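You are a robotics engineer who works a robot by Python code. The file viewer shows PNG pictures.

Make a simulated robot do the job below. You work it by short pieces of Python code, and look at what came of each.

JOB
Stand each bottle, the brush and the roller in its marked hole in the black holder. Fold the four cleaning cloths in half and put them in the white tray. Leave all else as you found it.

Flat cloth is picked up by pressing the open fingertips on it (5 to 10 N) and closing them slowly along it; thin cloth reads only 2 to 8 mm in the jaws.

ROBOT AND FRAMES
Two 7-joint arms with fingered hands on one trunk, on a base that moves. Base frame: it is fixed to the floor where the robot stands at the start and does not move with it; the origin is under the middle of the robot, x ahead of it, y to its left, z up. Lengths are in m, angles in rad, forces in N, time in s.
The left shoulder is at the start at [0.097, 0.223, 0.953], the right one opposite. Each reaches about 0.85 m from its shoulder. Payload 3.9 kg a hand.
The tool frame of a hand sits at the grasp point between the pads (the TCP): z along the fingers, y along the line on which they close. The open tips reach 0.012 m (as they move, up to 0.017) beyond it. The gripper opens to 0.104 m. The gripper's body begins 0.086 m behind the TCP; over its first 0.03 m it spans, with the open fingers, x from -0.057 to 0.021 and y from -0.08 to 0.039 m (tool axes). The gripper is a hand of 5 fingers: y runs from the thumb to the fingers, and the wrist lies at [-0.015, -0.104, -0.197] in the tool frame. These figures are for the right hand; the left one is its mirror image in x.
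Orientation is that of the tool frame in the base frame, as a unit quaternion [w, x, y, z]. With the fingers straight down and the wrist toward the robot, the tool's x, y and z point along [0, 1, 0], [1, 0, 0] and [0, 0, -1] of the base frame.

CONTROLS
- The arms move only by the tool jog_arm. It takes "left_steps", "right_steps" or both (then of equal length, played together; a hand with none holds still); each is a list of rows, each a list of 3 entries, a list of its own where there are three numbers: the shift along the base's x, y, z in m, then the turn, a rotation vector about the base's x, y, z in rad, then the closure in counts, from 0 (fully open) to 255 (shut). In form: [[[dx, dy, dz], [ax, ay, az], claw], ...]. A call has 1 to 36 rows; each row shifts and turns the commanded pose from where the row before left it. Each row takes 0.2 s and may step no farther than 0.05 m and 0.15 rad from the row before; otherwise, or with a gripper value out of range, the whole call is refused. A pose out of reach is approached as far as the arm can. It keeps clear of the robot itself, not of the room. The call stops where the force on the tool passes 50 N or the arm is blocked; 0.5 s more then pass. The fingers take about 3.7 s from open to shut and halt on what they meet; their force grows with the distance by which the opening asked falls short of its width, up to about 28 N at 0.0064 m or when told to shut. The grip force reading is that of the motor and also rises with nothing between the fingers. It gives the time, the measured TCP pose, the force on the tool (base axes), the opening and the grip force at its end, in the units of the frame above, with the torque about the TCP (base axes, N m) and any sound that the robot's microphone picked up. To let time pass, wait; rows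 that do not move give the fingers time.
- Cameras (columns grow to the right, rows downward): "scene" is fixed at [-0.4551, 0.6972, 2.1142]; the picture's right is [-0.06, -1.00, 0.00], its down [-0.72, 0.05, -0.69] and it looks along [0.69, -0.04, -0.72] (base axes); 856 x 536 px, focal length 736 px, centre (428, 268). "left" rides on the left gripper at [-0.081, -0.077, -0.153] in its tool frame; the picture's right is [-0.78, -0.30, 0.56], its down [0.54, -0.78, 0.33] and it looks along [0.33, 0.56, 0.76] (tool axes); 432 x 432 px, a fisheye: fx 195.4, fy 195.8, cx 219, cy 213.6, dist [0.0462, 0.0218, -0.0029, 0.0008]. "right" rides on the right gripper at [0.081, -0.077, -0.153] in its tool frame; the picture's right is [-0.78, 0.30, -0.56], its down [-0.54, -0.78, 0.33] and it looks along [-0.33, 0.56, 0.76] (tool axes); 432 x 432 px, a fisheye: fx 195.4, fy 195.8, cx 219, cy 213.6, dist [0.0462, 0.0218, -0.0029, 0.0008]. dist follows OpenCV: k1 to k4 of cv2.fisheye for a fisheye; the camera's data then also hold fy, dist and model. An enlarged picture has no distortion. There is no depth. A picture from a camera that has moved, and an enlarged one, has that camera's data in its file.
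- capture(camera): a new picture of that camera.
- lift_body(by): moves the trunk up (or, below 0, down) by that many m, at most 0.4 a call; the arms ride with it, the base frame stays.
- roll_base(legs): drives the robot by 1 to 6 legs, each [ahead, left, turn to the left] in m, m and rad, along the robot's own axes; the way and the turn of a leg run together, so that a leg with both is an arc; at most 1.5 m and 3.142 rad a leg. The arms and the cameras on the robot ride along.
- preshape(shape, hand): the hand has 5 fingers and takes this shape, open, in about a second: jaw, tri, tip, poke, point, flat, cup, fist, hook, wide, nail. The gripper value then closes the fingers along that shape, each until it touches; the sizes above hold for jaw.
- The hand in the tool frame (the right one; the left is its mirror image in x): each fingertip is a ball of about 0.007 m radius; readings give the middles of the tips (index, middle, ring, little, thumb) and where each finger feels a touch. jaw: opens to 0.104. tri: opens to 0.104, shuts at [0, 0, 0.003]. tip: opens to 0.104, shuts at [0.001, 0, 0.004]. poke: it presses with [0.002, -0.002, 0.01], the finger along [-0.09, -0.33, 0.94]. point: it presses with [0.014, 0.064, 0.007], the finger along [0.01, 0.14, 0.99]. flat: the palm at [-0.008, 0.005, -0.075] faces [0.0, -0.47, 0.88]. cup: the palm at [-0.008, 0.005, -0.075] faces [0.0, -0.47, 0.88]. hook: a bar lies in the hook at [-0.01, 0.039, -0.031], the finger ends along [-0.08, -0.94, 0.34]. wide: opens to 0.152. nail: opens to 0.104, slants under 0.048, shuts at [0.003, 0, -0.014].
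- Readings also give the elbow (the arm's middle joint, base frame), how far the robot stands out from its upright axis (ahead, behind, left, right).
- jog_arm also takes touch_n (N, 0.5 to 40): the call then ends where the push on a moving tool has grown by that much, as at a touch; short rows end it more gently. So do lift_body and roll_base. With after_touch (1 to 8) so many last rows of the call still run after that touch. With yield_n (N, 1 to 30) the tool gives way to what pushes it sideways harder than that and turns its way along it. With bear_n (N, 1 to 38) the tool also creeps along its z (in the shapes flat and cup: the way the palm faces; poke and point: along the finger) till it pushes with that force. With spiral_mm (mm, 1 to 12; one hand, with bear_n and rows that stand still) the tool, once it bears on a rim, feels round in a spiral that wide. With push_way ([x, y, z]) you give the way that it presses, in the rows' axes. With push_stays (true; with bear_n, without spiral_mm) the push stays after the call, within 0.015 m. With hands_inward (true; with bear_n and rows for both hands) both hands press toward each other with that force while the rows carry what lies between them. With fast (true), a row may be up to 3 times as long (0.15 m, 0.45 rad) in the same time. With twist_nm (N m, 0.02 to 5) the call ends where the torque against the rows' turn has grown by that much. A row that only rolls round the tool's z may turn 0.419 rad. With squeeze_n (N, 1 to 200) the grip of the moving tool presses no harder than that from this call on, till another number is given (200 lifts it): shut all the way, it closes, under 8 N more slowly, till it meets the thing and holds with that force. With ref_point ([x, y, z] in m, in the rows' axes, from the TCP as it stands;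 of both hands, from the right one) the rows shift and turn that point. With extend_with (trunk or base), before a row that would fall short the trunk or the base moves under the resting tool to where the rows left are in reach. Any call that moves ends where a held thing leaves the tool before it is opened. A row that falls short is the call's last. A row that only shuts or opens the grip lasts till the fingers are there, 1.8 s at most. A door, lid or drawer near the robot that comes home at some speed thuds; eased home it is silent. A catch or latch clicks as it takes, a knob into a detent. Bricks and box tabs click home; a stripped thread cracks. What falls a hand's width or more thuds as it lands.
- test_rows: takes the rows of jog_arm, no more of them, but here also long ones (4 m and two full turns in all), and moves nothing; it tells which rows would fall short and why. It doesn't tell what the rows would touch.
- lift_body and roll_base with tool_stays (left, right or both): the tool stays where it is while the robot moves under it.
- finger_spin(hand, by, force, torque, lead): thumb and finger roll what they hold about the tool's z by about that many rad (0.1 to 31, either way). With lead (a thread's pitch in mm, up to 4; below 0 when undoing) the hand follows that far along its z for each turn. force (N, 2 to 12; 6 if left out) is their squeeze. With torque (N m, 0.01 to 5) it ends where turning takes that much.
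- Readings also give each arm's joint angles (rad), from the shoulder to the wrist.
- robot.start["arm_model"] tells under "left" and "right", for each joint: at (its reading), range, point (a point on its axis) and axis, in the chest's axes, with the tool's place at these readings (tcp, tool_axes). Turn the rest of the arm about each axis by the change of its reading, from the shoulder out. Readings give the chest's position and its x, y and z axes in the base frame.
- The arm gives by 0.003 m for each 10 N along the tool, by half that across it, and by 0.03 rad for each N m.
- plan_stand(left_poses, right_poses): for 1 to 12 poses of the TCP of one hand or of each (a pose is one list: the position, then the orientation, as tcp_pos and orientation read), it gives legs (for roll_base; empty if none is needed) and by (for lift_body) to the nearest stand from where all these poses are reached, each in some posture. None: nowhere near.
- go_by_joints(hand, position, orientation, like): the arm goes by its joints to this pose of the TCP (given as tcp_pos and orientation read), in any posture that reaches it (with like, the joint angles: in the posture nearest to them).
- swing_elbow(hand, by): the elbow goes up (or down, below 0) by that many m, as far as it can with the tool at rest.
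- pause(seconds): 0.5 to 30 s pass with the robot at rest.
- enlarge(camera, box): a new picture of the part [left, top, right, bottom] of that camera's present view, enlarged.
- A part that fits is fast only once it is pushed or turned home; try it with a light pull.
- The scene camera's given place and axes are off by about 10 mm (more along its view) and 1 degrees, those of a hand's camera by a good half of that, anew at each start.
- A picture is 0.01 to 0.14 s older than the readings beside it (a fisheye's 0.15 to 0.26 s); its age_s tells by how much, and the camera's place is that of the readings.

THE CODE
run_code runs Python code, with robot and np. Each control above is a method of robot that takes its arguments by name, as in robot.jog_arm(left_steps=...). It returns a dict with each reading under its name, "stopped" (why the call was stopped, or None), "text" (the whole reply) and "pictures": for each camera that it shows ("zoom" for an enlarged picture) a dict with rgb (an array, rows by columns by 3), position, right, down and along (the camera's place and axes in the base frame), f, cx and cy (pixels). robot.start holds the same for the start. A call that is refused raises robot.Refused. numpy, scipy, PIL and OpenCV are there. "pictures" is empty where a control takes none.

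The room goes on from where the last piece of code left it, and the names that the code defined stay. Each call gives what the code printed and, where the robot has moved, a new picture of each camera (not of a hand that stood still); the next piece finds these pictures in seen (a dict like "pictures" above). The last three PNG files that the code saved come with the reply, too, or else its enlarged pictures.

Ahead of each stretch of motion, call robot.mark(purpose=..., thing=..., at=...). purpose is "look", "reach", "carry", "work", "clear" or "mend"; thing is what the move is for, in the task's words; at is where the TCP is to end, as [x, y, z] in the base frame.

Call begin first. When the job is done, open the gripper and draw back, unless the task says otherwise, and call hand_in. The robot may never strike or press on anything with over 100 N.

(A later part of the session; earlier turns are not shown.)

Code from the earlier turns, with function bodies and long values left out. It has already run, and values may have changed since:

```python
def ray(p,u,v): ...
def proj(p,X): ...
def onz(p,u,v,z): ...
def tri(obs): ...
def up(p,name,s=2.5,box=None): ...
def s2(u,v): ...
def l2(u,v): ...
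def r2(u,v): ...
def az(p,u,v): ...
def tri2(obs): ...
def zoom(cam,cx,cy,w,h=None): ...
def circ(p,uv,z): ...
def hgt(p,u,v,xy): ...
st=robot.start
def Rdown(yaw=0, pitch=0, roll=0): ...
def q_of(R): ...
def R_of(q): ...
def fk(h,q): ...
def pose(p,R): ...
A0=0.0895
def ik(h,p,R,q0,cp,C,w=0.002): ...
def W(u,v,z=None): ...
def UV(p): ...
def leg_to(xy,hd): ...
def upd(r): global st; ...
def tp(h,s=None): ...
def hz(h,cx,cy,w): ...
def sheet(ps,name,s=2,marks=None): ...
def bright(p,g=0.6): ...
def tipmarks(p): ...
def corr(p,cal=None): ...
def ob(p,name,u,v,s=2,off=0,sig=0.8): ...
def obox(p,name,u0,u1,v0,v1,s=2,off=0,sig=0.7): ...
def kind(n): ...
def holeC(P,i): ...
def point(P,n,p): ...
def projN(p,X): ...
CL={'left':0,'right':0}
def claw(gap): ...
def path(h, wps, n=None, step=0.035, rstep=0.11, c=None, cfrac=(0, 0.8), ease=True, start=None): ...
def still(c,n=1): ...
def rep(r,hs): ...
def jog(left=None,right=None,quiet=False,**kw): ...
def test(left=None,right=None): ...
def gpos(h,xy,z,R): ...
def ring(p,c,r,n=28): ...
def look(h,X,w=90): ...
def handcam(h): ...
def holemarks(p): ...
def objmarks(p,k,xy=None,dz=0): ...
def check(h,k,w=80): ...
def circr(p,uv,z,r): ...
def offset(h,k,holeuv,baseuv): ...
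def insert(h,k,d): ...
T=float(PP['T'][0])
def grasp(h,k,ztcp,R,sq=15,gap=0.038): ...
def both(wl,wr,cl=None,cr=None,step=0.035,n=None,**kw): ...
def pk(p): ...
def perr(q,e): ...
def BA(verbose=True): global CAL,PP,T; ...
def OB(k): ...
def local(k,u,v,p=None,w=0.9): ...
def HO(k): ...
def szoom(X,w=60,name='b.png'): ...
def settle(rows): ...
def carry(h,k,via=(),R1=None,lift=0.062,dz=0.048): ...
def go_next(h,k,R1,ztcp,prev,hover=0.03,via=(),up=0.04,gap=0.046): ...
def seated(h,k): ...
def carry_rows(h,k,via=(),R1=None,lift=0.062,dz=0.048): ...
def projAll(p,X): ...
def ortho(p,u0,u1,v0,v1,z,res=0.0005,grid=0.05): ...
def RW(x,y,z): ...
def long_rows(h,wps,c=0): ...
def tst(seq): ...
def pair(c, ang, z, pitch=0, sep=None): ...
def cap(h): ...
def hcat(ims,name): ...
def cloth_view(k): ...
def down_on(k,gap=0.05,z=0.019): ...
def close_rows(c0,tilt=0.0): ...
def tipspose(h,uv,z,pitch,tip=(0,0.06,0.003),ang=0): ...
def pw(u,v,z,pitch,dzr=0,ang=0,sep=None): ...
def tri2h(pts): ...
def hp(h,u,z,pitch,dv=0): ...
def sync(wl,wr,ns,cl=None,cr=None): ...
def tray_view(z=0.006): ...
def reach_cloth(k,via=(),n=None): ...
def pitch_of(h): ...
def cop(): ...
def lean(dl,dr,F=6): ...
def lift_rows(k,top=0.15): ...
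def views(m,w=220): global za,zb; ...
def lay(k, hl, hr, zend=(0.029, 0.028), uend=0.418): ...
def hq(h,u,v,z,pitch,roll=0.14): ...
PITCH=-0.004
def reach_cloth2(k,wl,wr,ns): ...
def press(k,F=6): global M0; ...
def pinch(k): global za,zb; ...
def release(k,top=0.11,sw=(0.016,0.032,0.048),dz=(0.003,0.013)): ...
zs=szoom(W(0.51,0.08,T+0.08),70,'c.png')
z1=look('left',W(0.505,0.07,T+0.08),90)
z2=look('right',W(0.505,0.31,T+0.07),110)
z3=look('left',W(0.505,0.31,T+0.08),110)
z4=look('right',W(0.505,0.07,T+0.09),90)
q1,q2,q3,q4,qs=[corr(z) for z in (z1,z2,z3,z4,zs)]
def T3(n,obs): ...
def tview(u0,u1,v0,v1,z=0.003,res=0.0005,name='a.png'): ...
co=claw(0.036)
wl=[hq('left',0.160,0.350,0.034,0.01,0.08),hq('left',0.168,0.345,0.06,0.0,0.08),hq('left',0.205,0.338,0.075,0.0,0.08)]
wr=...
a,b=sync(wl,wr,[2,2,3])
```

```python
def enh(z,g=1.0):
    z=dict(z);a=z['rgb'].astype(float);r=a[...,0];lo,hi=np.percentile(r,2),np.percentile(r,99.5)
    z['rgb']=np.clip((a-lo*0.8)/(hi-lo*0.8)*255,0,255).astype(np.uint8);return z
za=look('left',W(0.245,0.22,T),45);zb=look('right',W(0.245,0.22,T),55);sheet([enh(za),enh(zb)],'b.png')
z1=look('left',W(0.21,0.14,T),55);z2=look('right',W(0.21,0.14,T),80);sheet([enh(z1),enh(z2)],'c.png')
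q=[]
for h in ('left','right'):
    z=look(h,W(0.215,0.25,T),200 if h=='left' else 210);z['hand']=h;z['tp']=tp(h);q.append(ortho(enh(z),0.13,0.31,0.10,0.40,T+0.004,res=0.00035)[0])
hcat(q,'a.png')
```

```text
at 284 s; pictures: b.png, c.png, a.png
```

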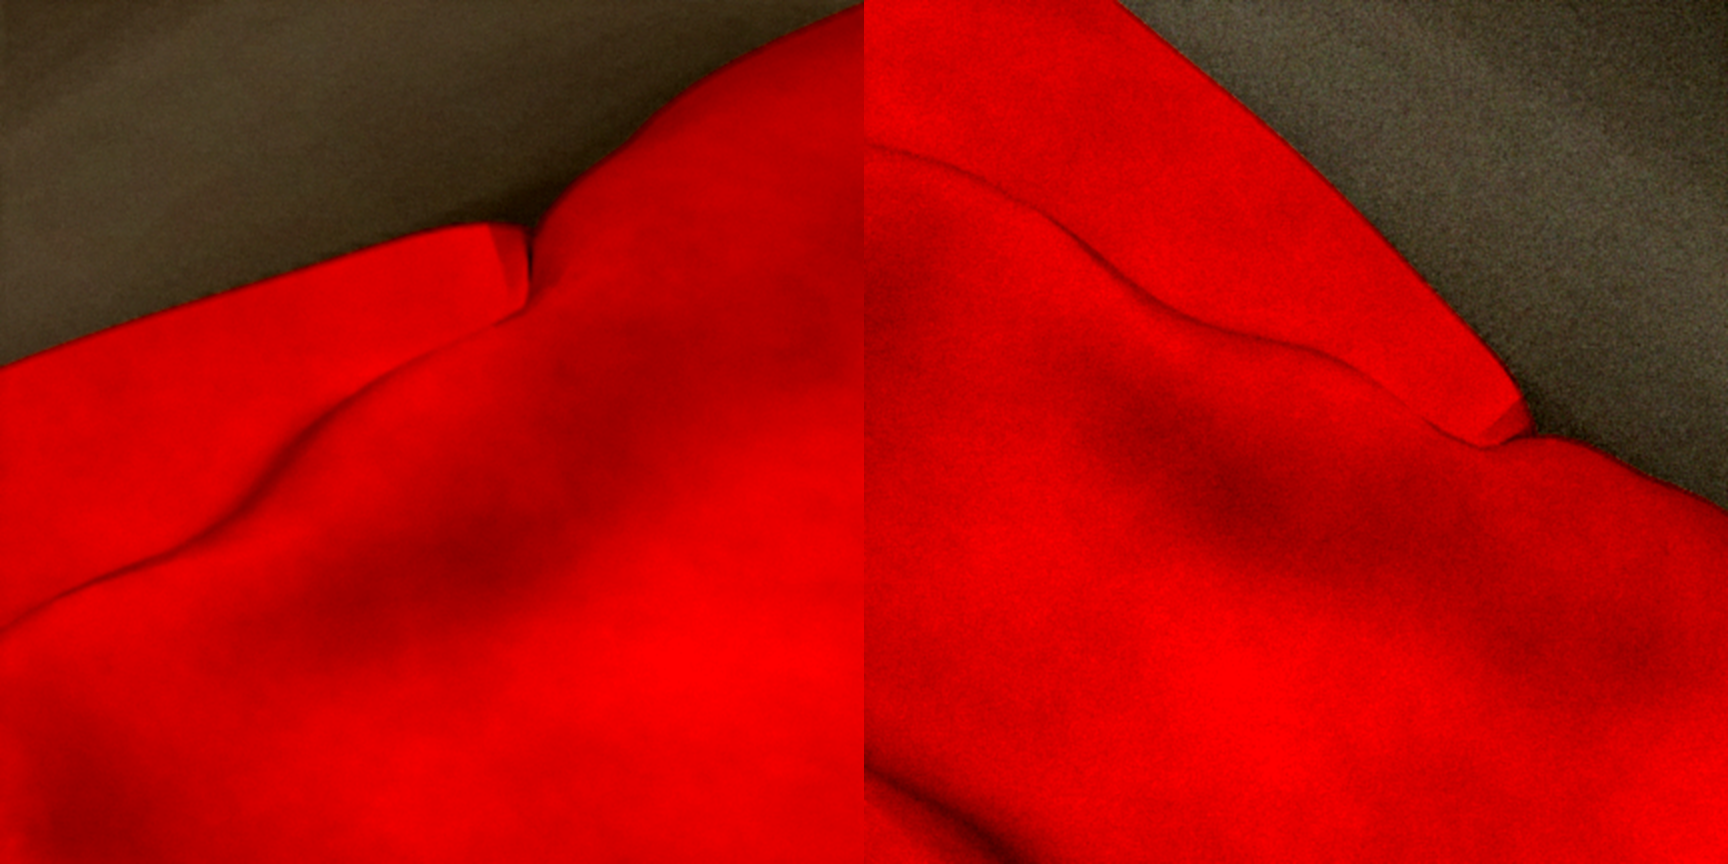

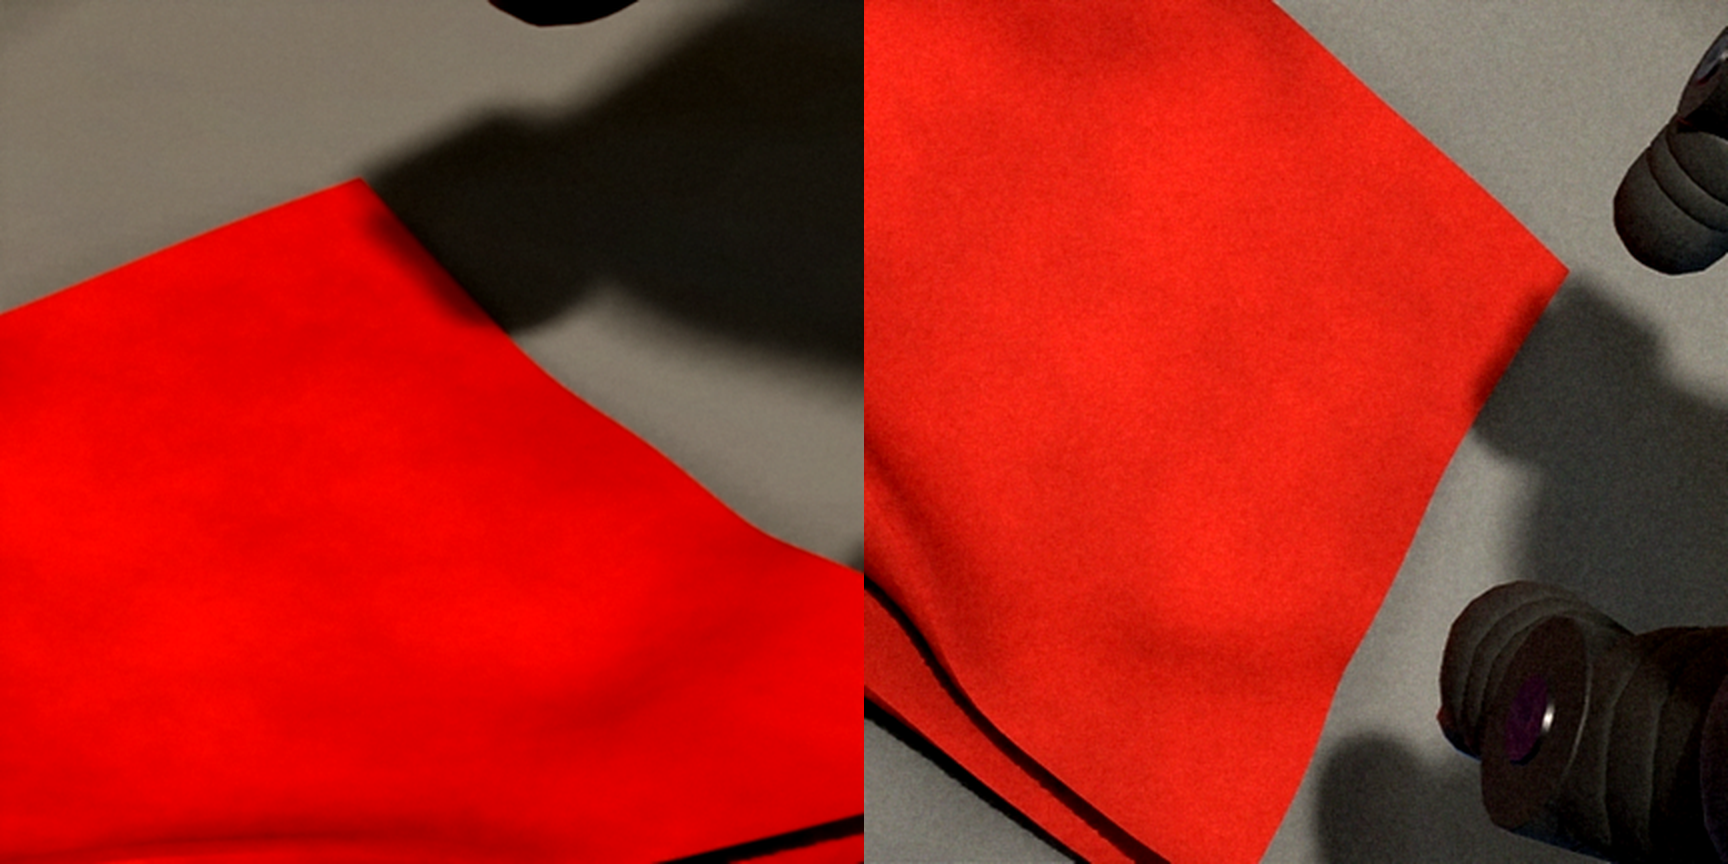

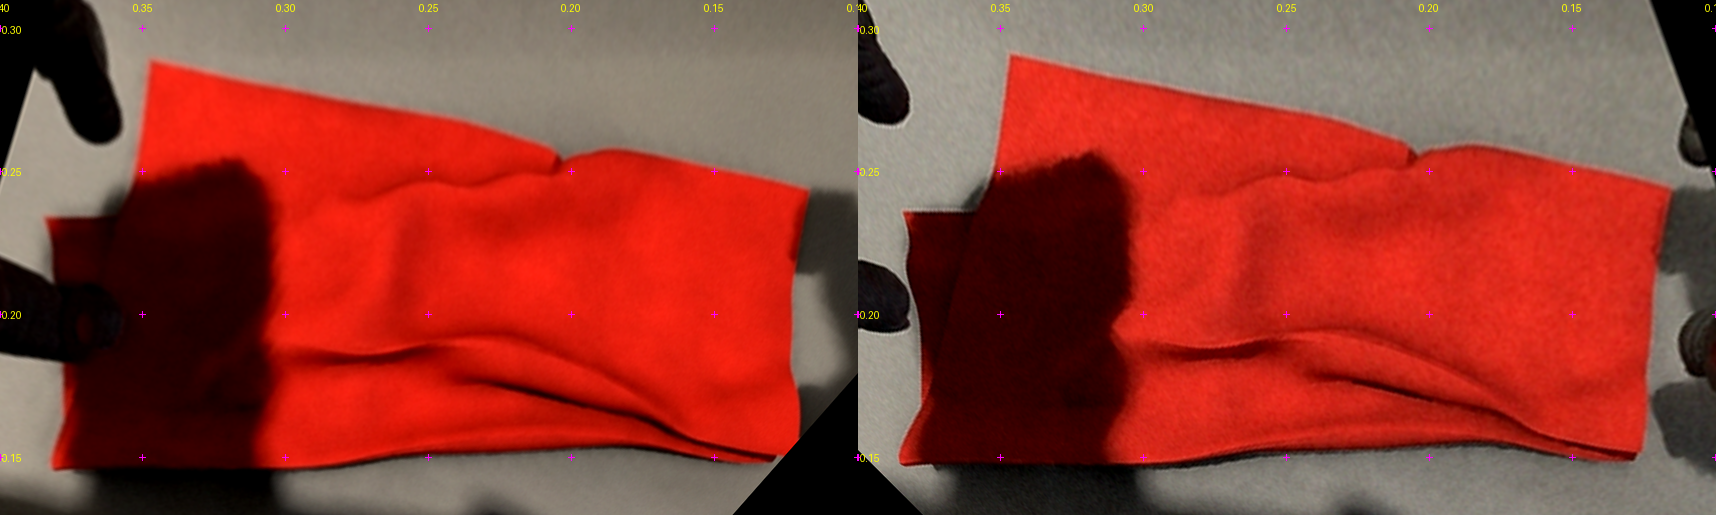

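```python
Xc,e=tri([(corr(z1),360/2,178/2),(corr(z2),(1568-864)/2,270/2)]);print(UV(Xc)-[0,0,T],e)
print(st['left_fingertips'][0::4],st['right_fingertips'][0::4])
YW=-0.17
def hy(h,u,v,z,pitch=0,yaw=0,roll=0.08): return W(u,v,T+z),Rdown(A0+yaw,pitch,-roll if h=='left' else roll)
l=hy('left',0.254,0.3385,0.018,PITCH,YW);r_=hy('right',0.211,0.1305,0.018,PITCH,-0.13)
a,b=sync([(l[0]+[0,0,0.022],l[1]),l],[(r_[0]+[0,0,0.022],r_[1]),r_],[4,3])
robot.mark(purpose='mend',thing='red cloth',at=list(l[0]))
def cview(name='a.png',u0=0.13,u1=0.33,v0=0.08,v1=0.41):
    q=[]
    for h in ('left','right'):
        z=look(h,W(0.22,0.24,T),250);z['hand']=h;z['tp']=tp(h);q.append(ortho(bright(z,0.6),u0,u1,v0,v1,T+0.003,res=0.00038)[0])
    hcat(q,name)
if test(a,b):
    jog(a+still(co,1),b+still(co,1),squeeze_n=12);cview()
    for h in CL:
        p,R=tp(h);print(h,[UV(p+R@np.array(x))-[0,0,T] for x in st[h+'_fingertips'][0::4]])
    za=look('left',tp('left')[0],110);zb=look('right',tp('right')[0],110);sheet([bright(za,0.5),bright(zb,0.5)],'b.png')
```

```text
[0.245  0.1156 0.0023] [0.0004, 0.0004]
[[-0.0002, 0.0247, 0.0044], [0.0006, -0.0252, 0.0031]] [[0.0002, 0.0247, 0.004], [0.0005, -0.0253, 0.0026]]
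t 285.6 stopped: None
left tcp [0.5986 0.4509 0.8168] uv [0.2549 0.3385] zaxis [-0.0074 -0.0775 -0.997 ] F [0.0, 0.1, 0.2] M [0.03, 0.01, 0.01] gap 0.0339 grip 0.0 elbow [0.419, 0.783, 0.994]
right tcp [0.5737 0.2401 0.8172] uv [0.2112 0.1307] zaxis [-0.0027  0.075  -0.9972] F [-0.6, 0.3, 0.4] M [-0.04, -0.04, -0.06] gap 0.0338 grip 0.1 elbow [0.374, -0.07, 0.97]
  | left joints allow a turn about the tool's z of: [3.665, -2.443]
  | right joints allow a turn about the tool's z of: [5.236, -0.873]
left [array([0.2791, 0.3337, 0.0133]), array([0.2301, 0.3431, 0.0146])]
right [array([0.2294, 0.129 , 0.0163]), array([0.1908, 0.1338, 0.0168])]
at 286 s; pictures: scene, right, left, a.png, b.png
```

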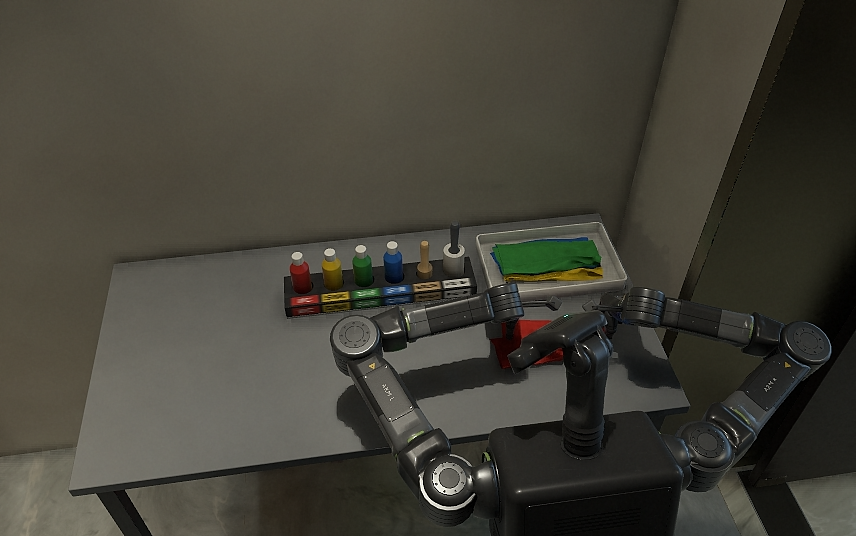

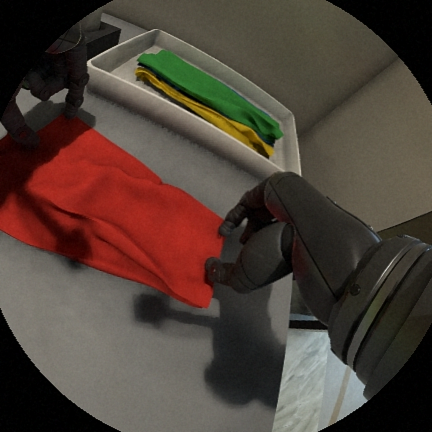

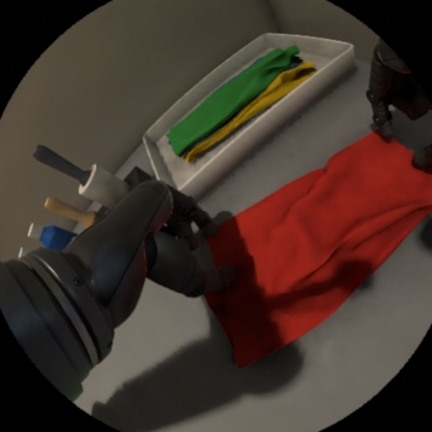

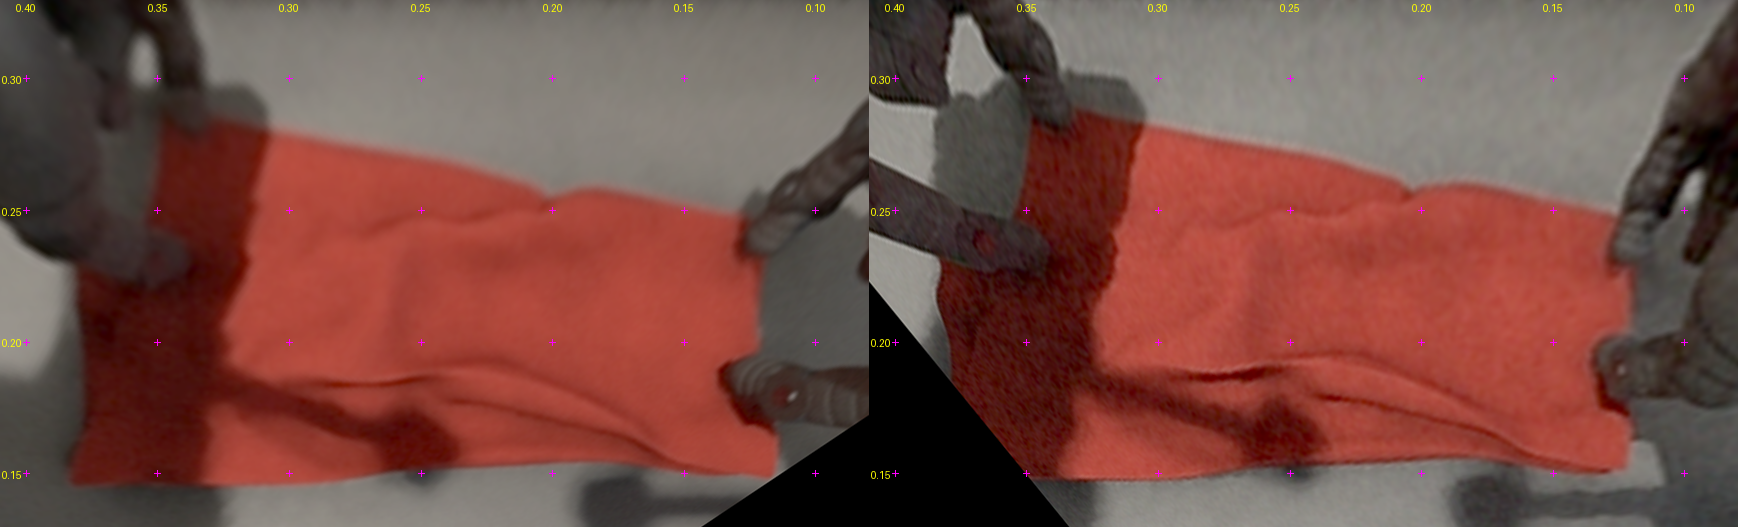

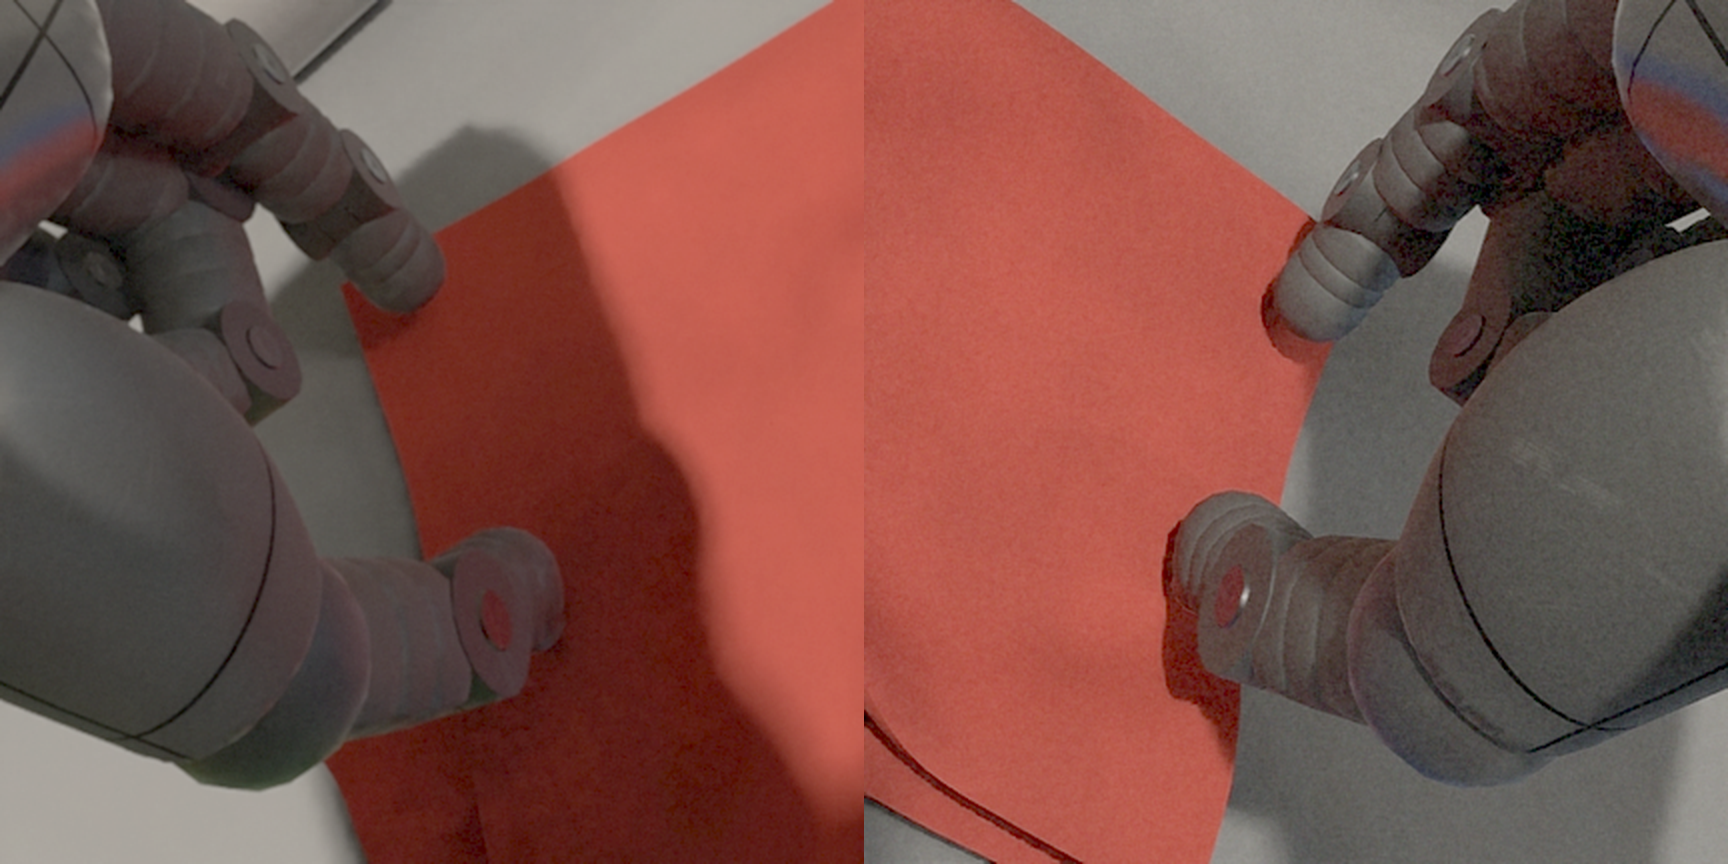

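```python
robot.mark(purpose='mend',thing='red cloth',at=list(tp('left')[0]-[0,0,0.004]))
M0={h:(np.array(st[h+'_contact_force']),np.array(st[h+'_moment'])) for h in CL}
rows={h:[[[0,0,-0.002],[0,0,0],CL[h]]]+still(CL[h],4) for h in CL}
r=jog(rows['left'],rows['right'],bear_n=6);cp_=cop()
for h in CL:
    p,R=tp(h);print(h,[UV(p+R@np.array(x))-[0,0,T] for x in st[h+'_fingertips'][0::4]],{k:v for k,v in st.items() if k.startswith(h+'_finger') and 'tips' not in k})
za=look('left',tp('left')[0],110);zb=look('right',tp('right')[0],110);sheet([bright(za,0.5),bright(zb,0.5)],'b.png');cview()
```

```text
t 287.2 stopped: None
left tcp [0.5982 0.4508 0.8139] uv [0.2545 0.3384] zaxis [-0.0147 -0.0815 -0.9966] F [-0.6, 0.5, 6.6] M [0.03, 0.16, -0.01] gap 0.0347 grip 0.0 elbow [0.42, 0.7831, 0.991]
right tcp [0.5739 0.2404 0.8143] uv [0.2115 0.131 ] zaxis [-0.0055  0.075  -0.9972] F [-0.8, -0.1, 6.1] M [-0.02, 0.08, -0.04] gap 0.0361 grip 0.1 elbow [0.375, -0.07, 0.968]
  | left joints allow a turn about the tool's z of: [3.665, -2.443]
  | right joints allow a turn about the tool's z of: [5.236, -0.873]
left Fz 6.3999999999999995 Fu -0.5618463040274048 cop -0.022378019191295832 pitch -0.02194923808386841
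right Fz 5.699999999999999 Fu -0.23495173420510068 cop -0.020201337794082633 pitch 0.0012005604362816914
left [array([0.2787, 0.3336, 0.0103]), array([0.2297, 0.3431, 0.0119])] {'left_finger_gap': 0.0347}
right [array([0.2365, 0.1277, 0.0109]), array([0.186 , 0.1347, 0.0124])] {'right_finger_gap': 0.0361}
at 287 s; pictures: scene, left, b.png, a.png
```

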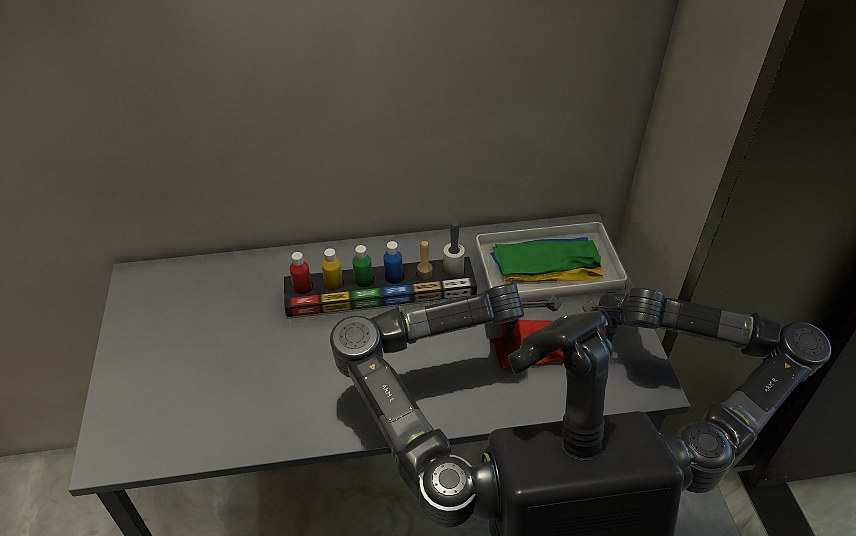

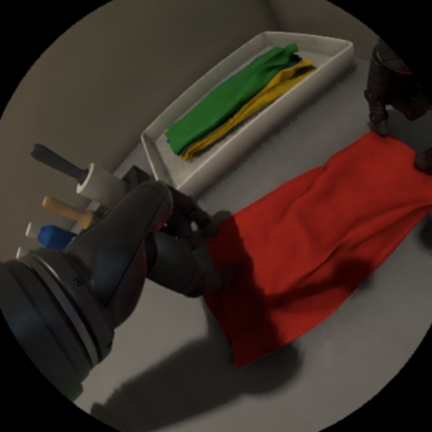

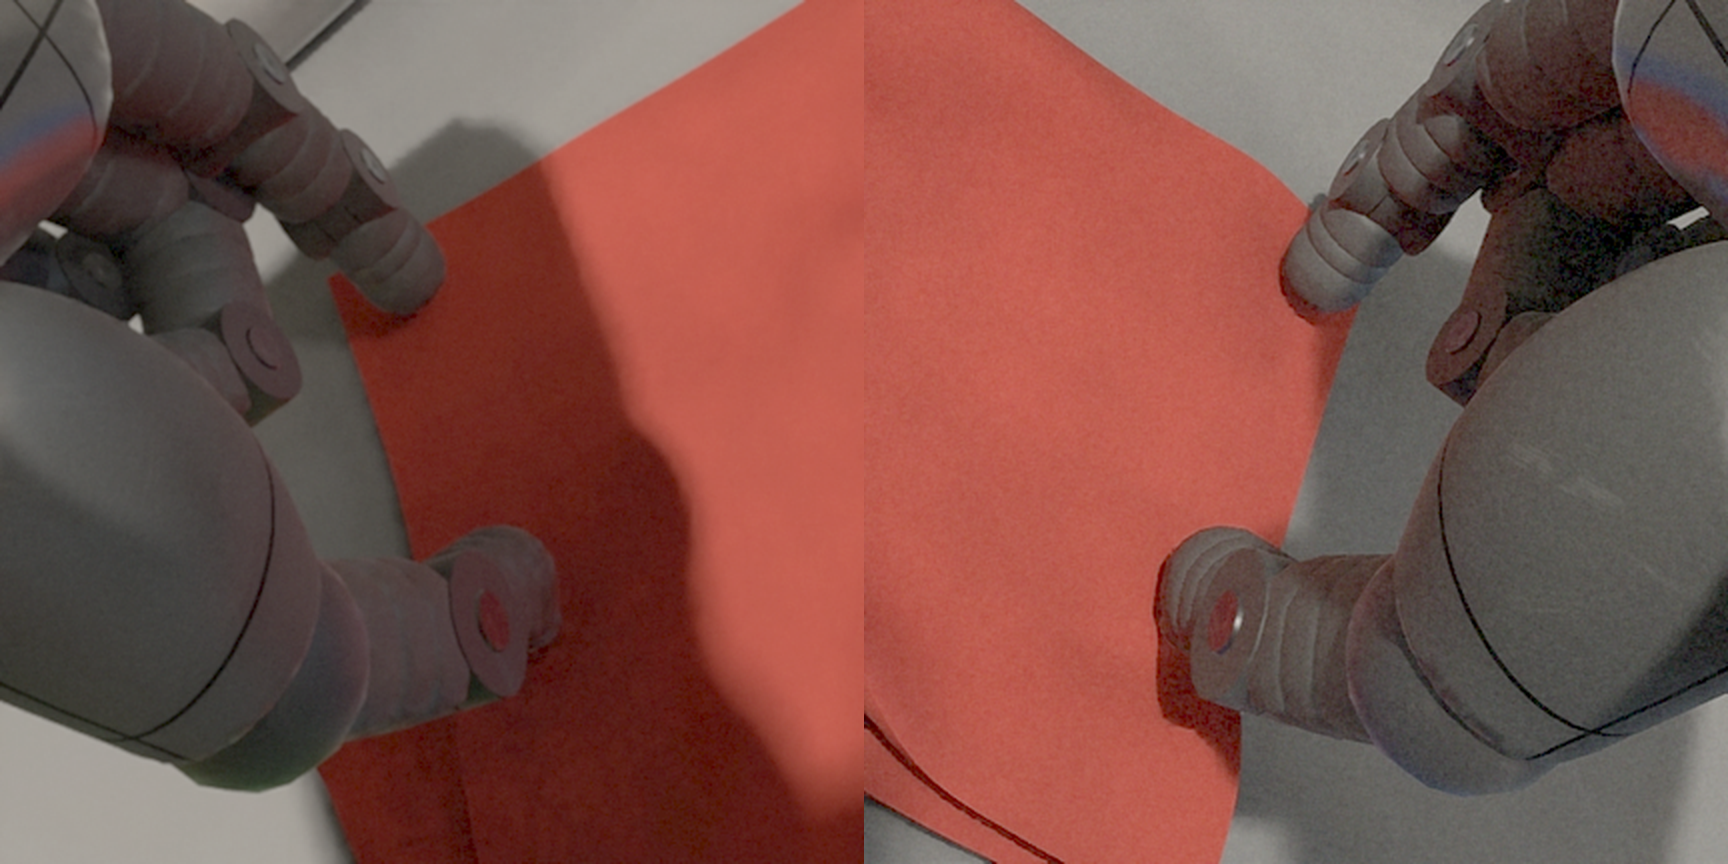

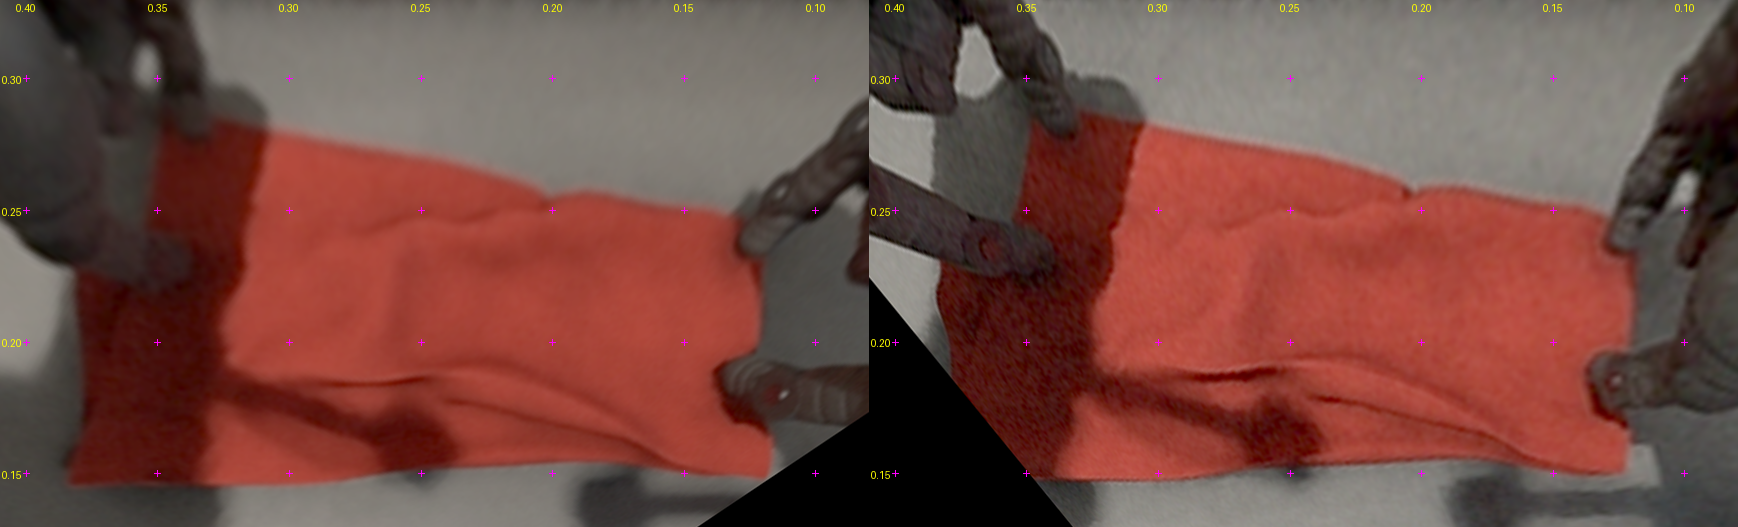

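```python
cp_=lean(-0.02,-0.028)
for h in CL:
    p,R=tp(h);print(h,[UV(p+R@np.array(x))-[0,0,T] for x in st[h+'_fingertips'][0::4]])
if all(abs(v)<0.013 for v in cp_.values()) and all(st[h+'_contact_force'][2]-M0[h][0][2]>3.5 for h in CL):
    r=jog(still(255,3),still(255,3),bear_n=6,squeeze_n=12);print(r['left_fingertips'][0::4],r['right_fingertips'][0::4])
za=look('left',tp('left')[0],110);zb=look('right',tp('right')[0],110);sheet([bright(za,0.5),bright(zb,0.5)],'b.png');cview()
```

```text
t 288.6 stopped: None
left tcp [0.5968 0.4509 0.8124] uv [0.2531 0.3386] zaxis [-0.0359 -0.0791 -0.9962] F [-2.8, 0.2, 3.5] M [0.03, 0.07, 0.02] gap 0.0316 grip 3.7 elbow [0.42, 0.7831, 0.991]
right tcp [0.574  0.2405 0.8139] uv [0.2116 0.1311] zaxis [-0.0238  0.0796 -0.9965] F [0.0, -0.4, 5.0] M [-0.01, -0.01, -0.02] gap 0.0375 grip 0.1 elbow [0.375, -0.069, 0.968]
  | left joints allow a turn about the tool's z of: [3.491, -2.443]
  | right joints allow a turn about the tool's z of: [5.236, -0.873]
left Fz 3.3 Fu -2.779855077652025 cop -0.008842862731292617 pitch -0.042811754559487075
right Fz 4.6 Fu 0.5350321355421741 cop -0.007192144146991261 pitch -0.016589084828437396
left [array([0.2681, 0.3338, 0.0114]), array([0.2354, 0.3415, 0.0123])]
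right [array([0.2365, 0.1278, 0.01  ]), array([0.1861, 0.1348, 0.0125])]
at 289 s; pictures: scene, left, b.png, a.png
```

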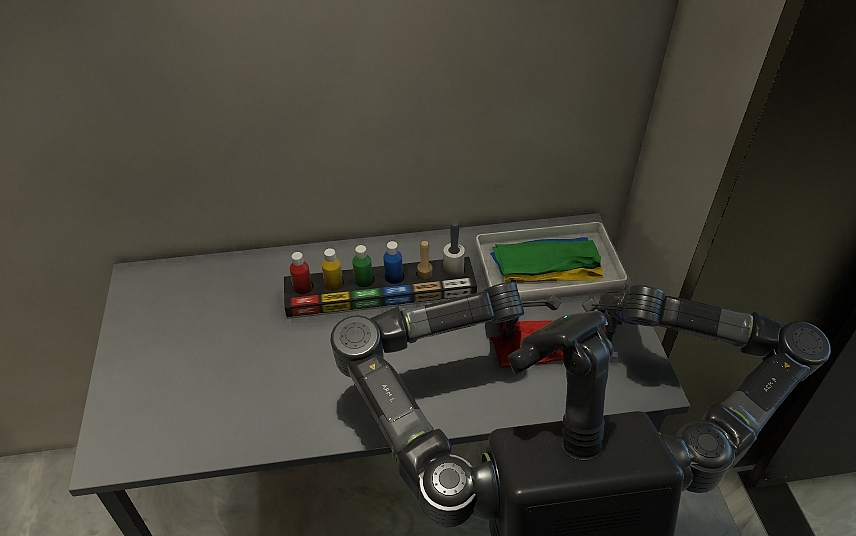

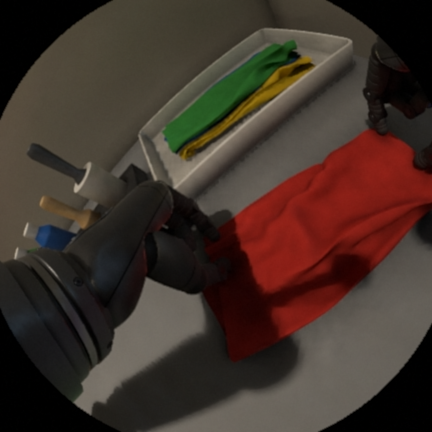

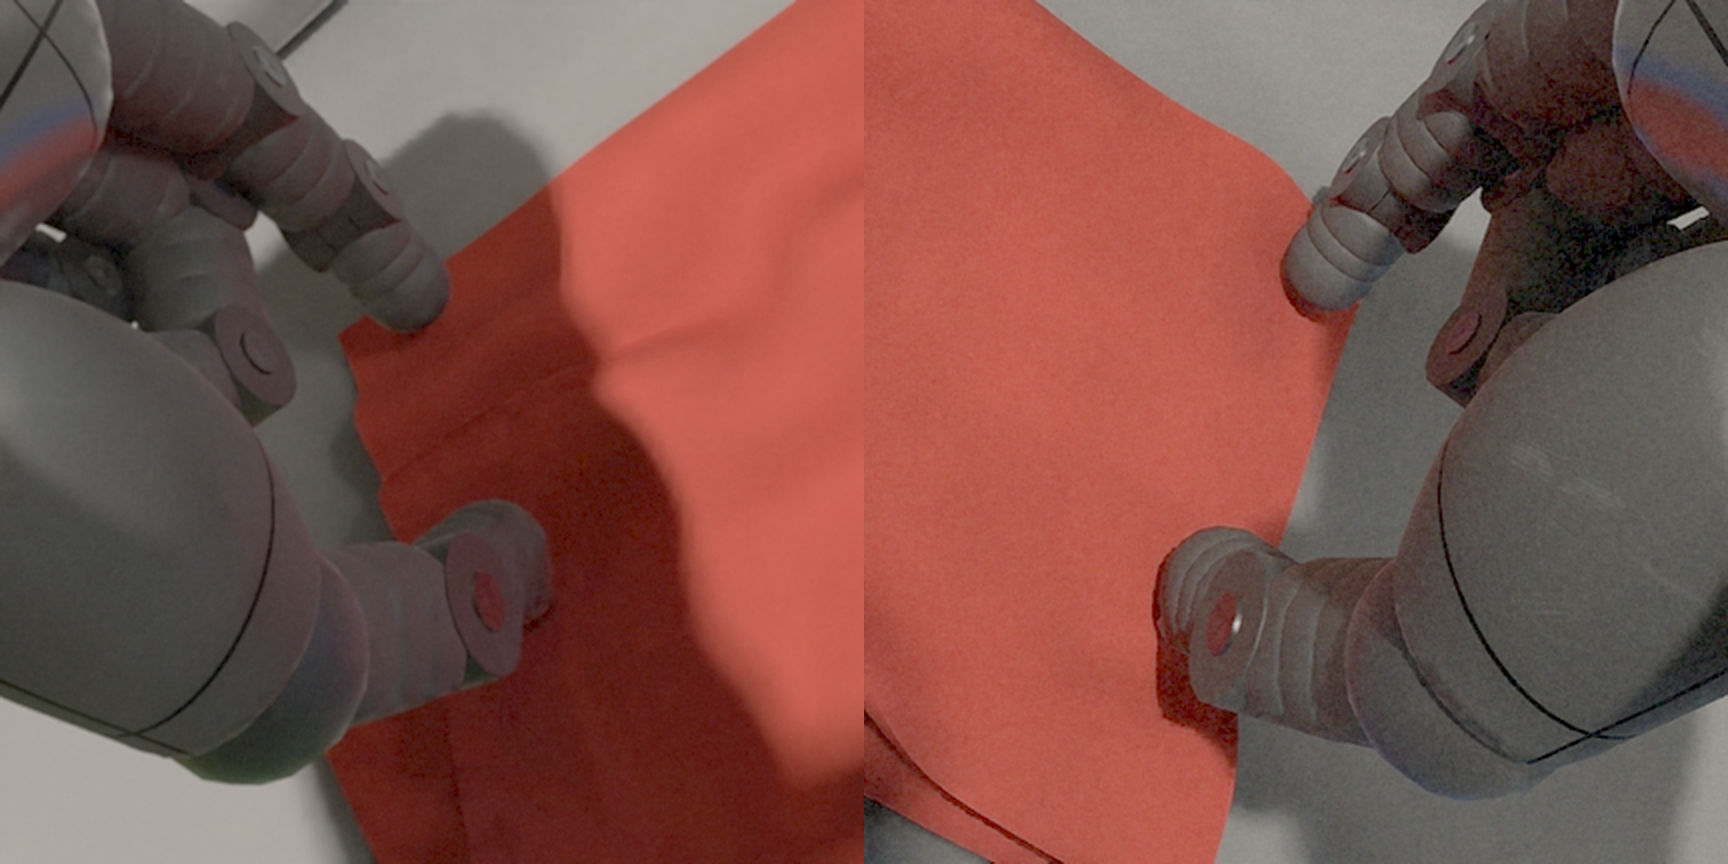

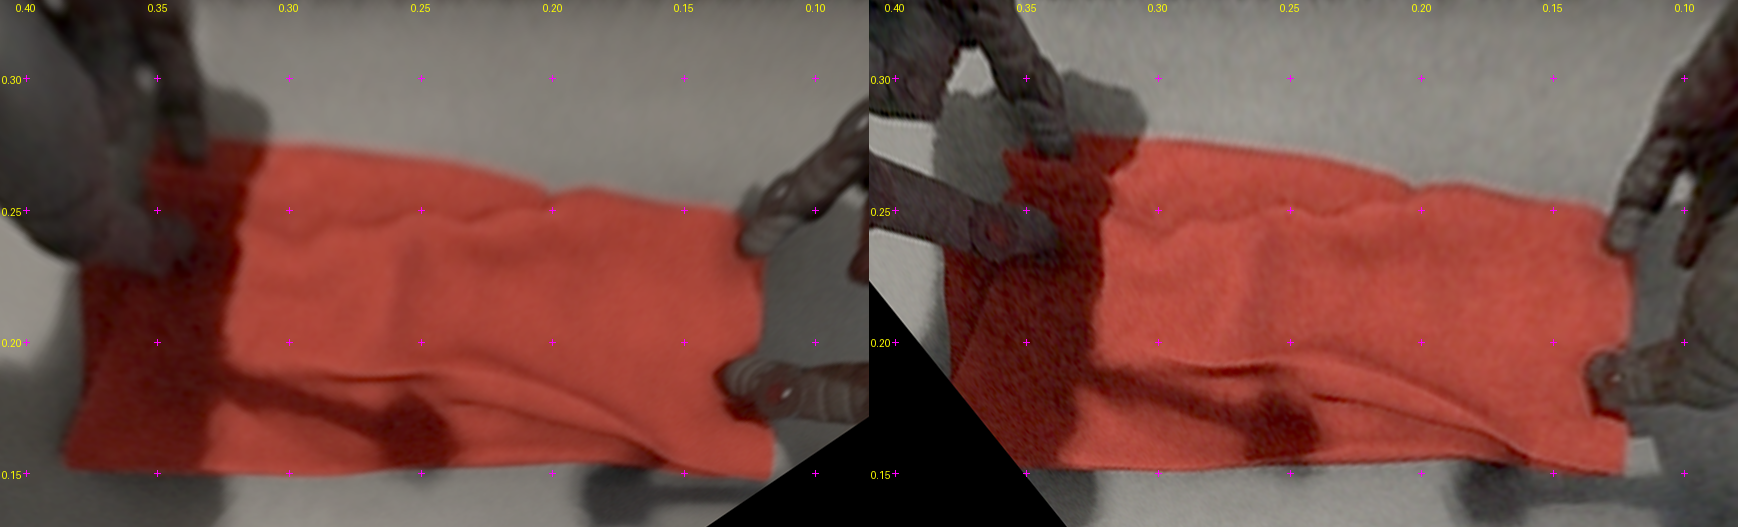

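```python
r=jog(still(255,3),still(255,3),bear_n=6,squeeze_n=12);print(r['left_fingertips'][0::4],r['right_fingertips'][0::4])
za=look('left',tp('left')[0],110);zb=look('right',tp('right')[0],110);sheet([bright(za,0.5),bright(zb,0.5)],'b.png');cview()
z1=look('left',tp('right')[0],60);z2=look('right',tp('left')[0],60);sheet([bright(z1,0.5),bright(z2,0.5)],'c.png')
```

```text
t 291.5 stopped: None
left tcp [0.5973 0.4504 0.8127] uv [0.2535 0.3381] zaxis [-0.0301 -0.0794 -0.9964] F [-2.6, 0.3, 6.3] M [-0.01, 0.04, 0.01] gap 0.0092 grip 12.3 elbow [0.42, 0.782, 0.99]
right tcp [0.5736 0.2408 0.8131] uv [0.2112 0.1314] zaxis [-0.0281  0.0783 -0.9965] F [-2.0, 0.1, 4.7] M [-0.02, -0.01, -0.05] gap 0.0086 grip 11.9 elbow [0.376, -0.069, 0.968]
  | left joints allow a turn about the tool's z of: [3.491, -2.443]
  | right joints allow a turn about the tool's z of: [5.236, -0.873]
[[-0.0019, 0.0067, 0.0021], [-0.0011, -0.0084, 0.0021]] [[0.0027, 0.0016, 0.0021], [0.0008, -0.0143, 0.0018]]
at 291 s; pictures: scene, right, left, b.png, a.png, c.png
```

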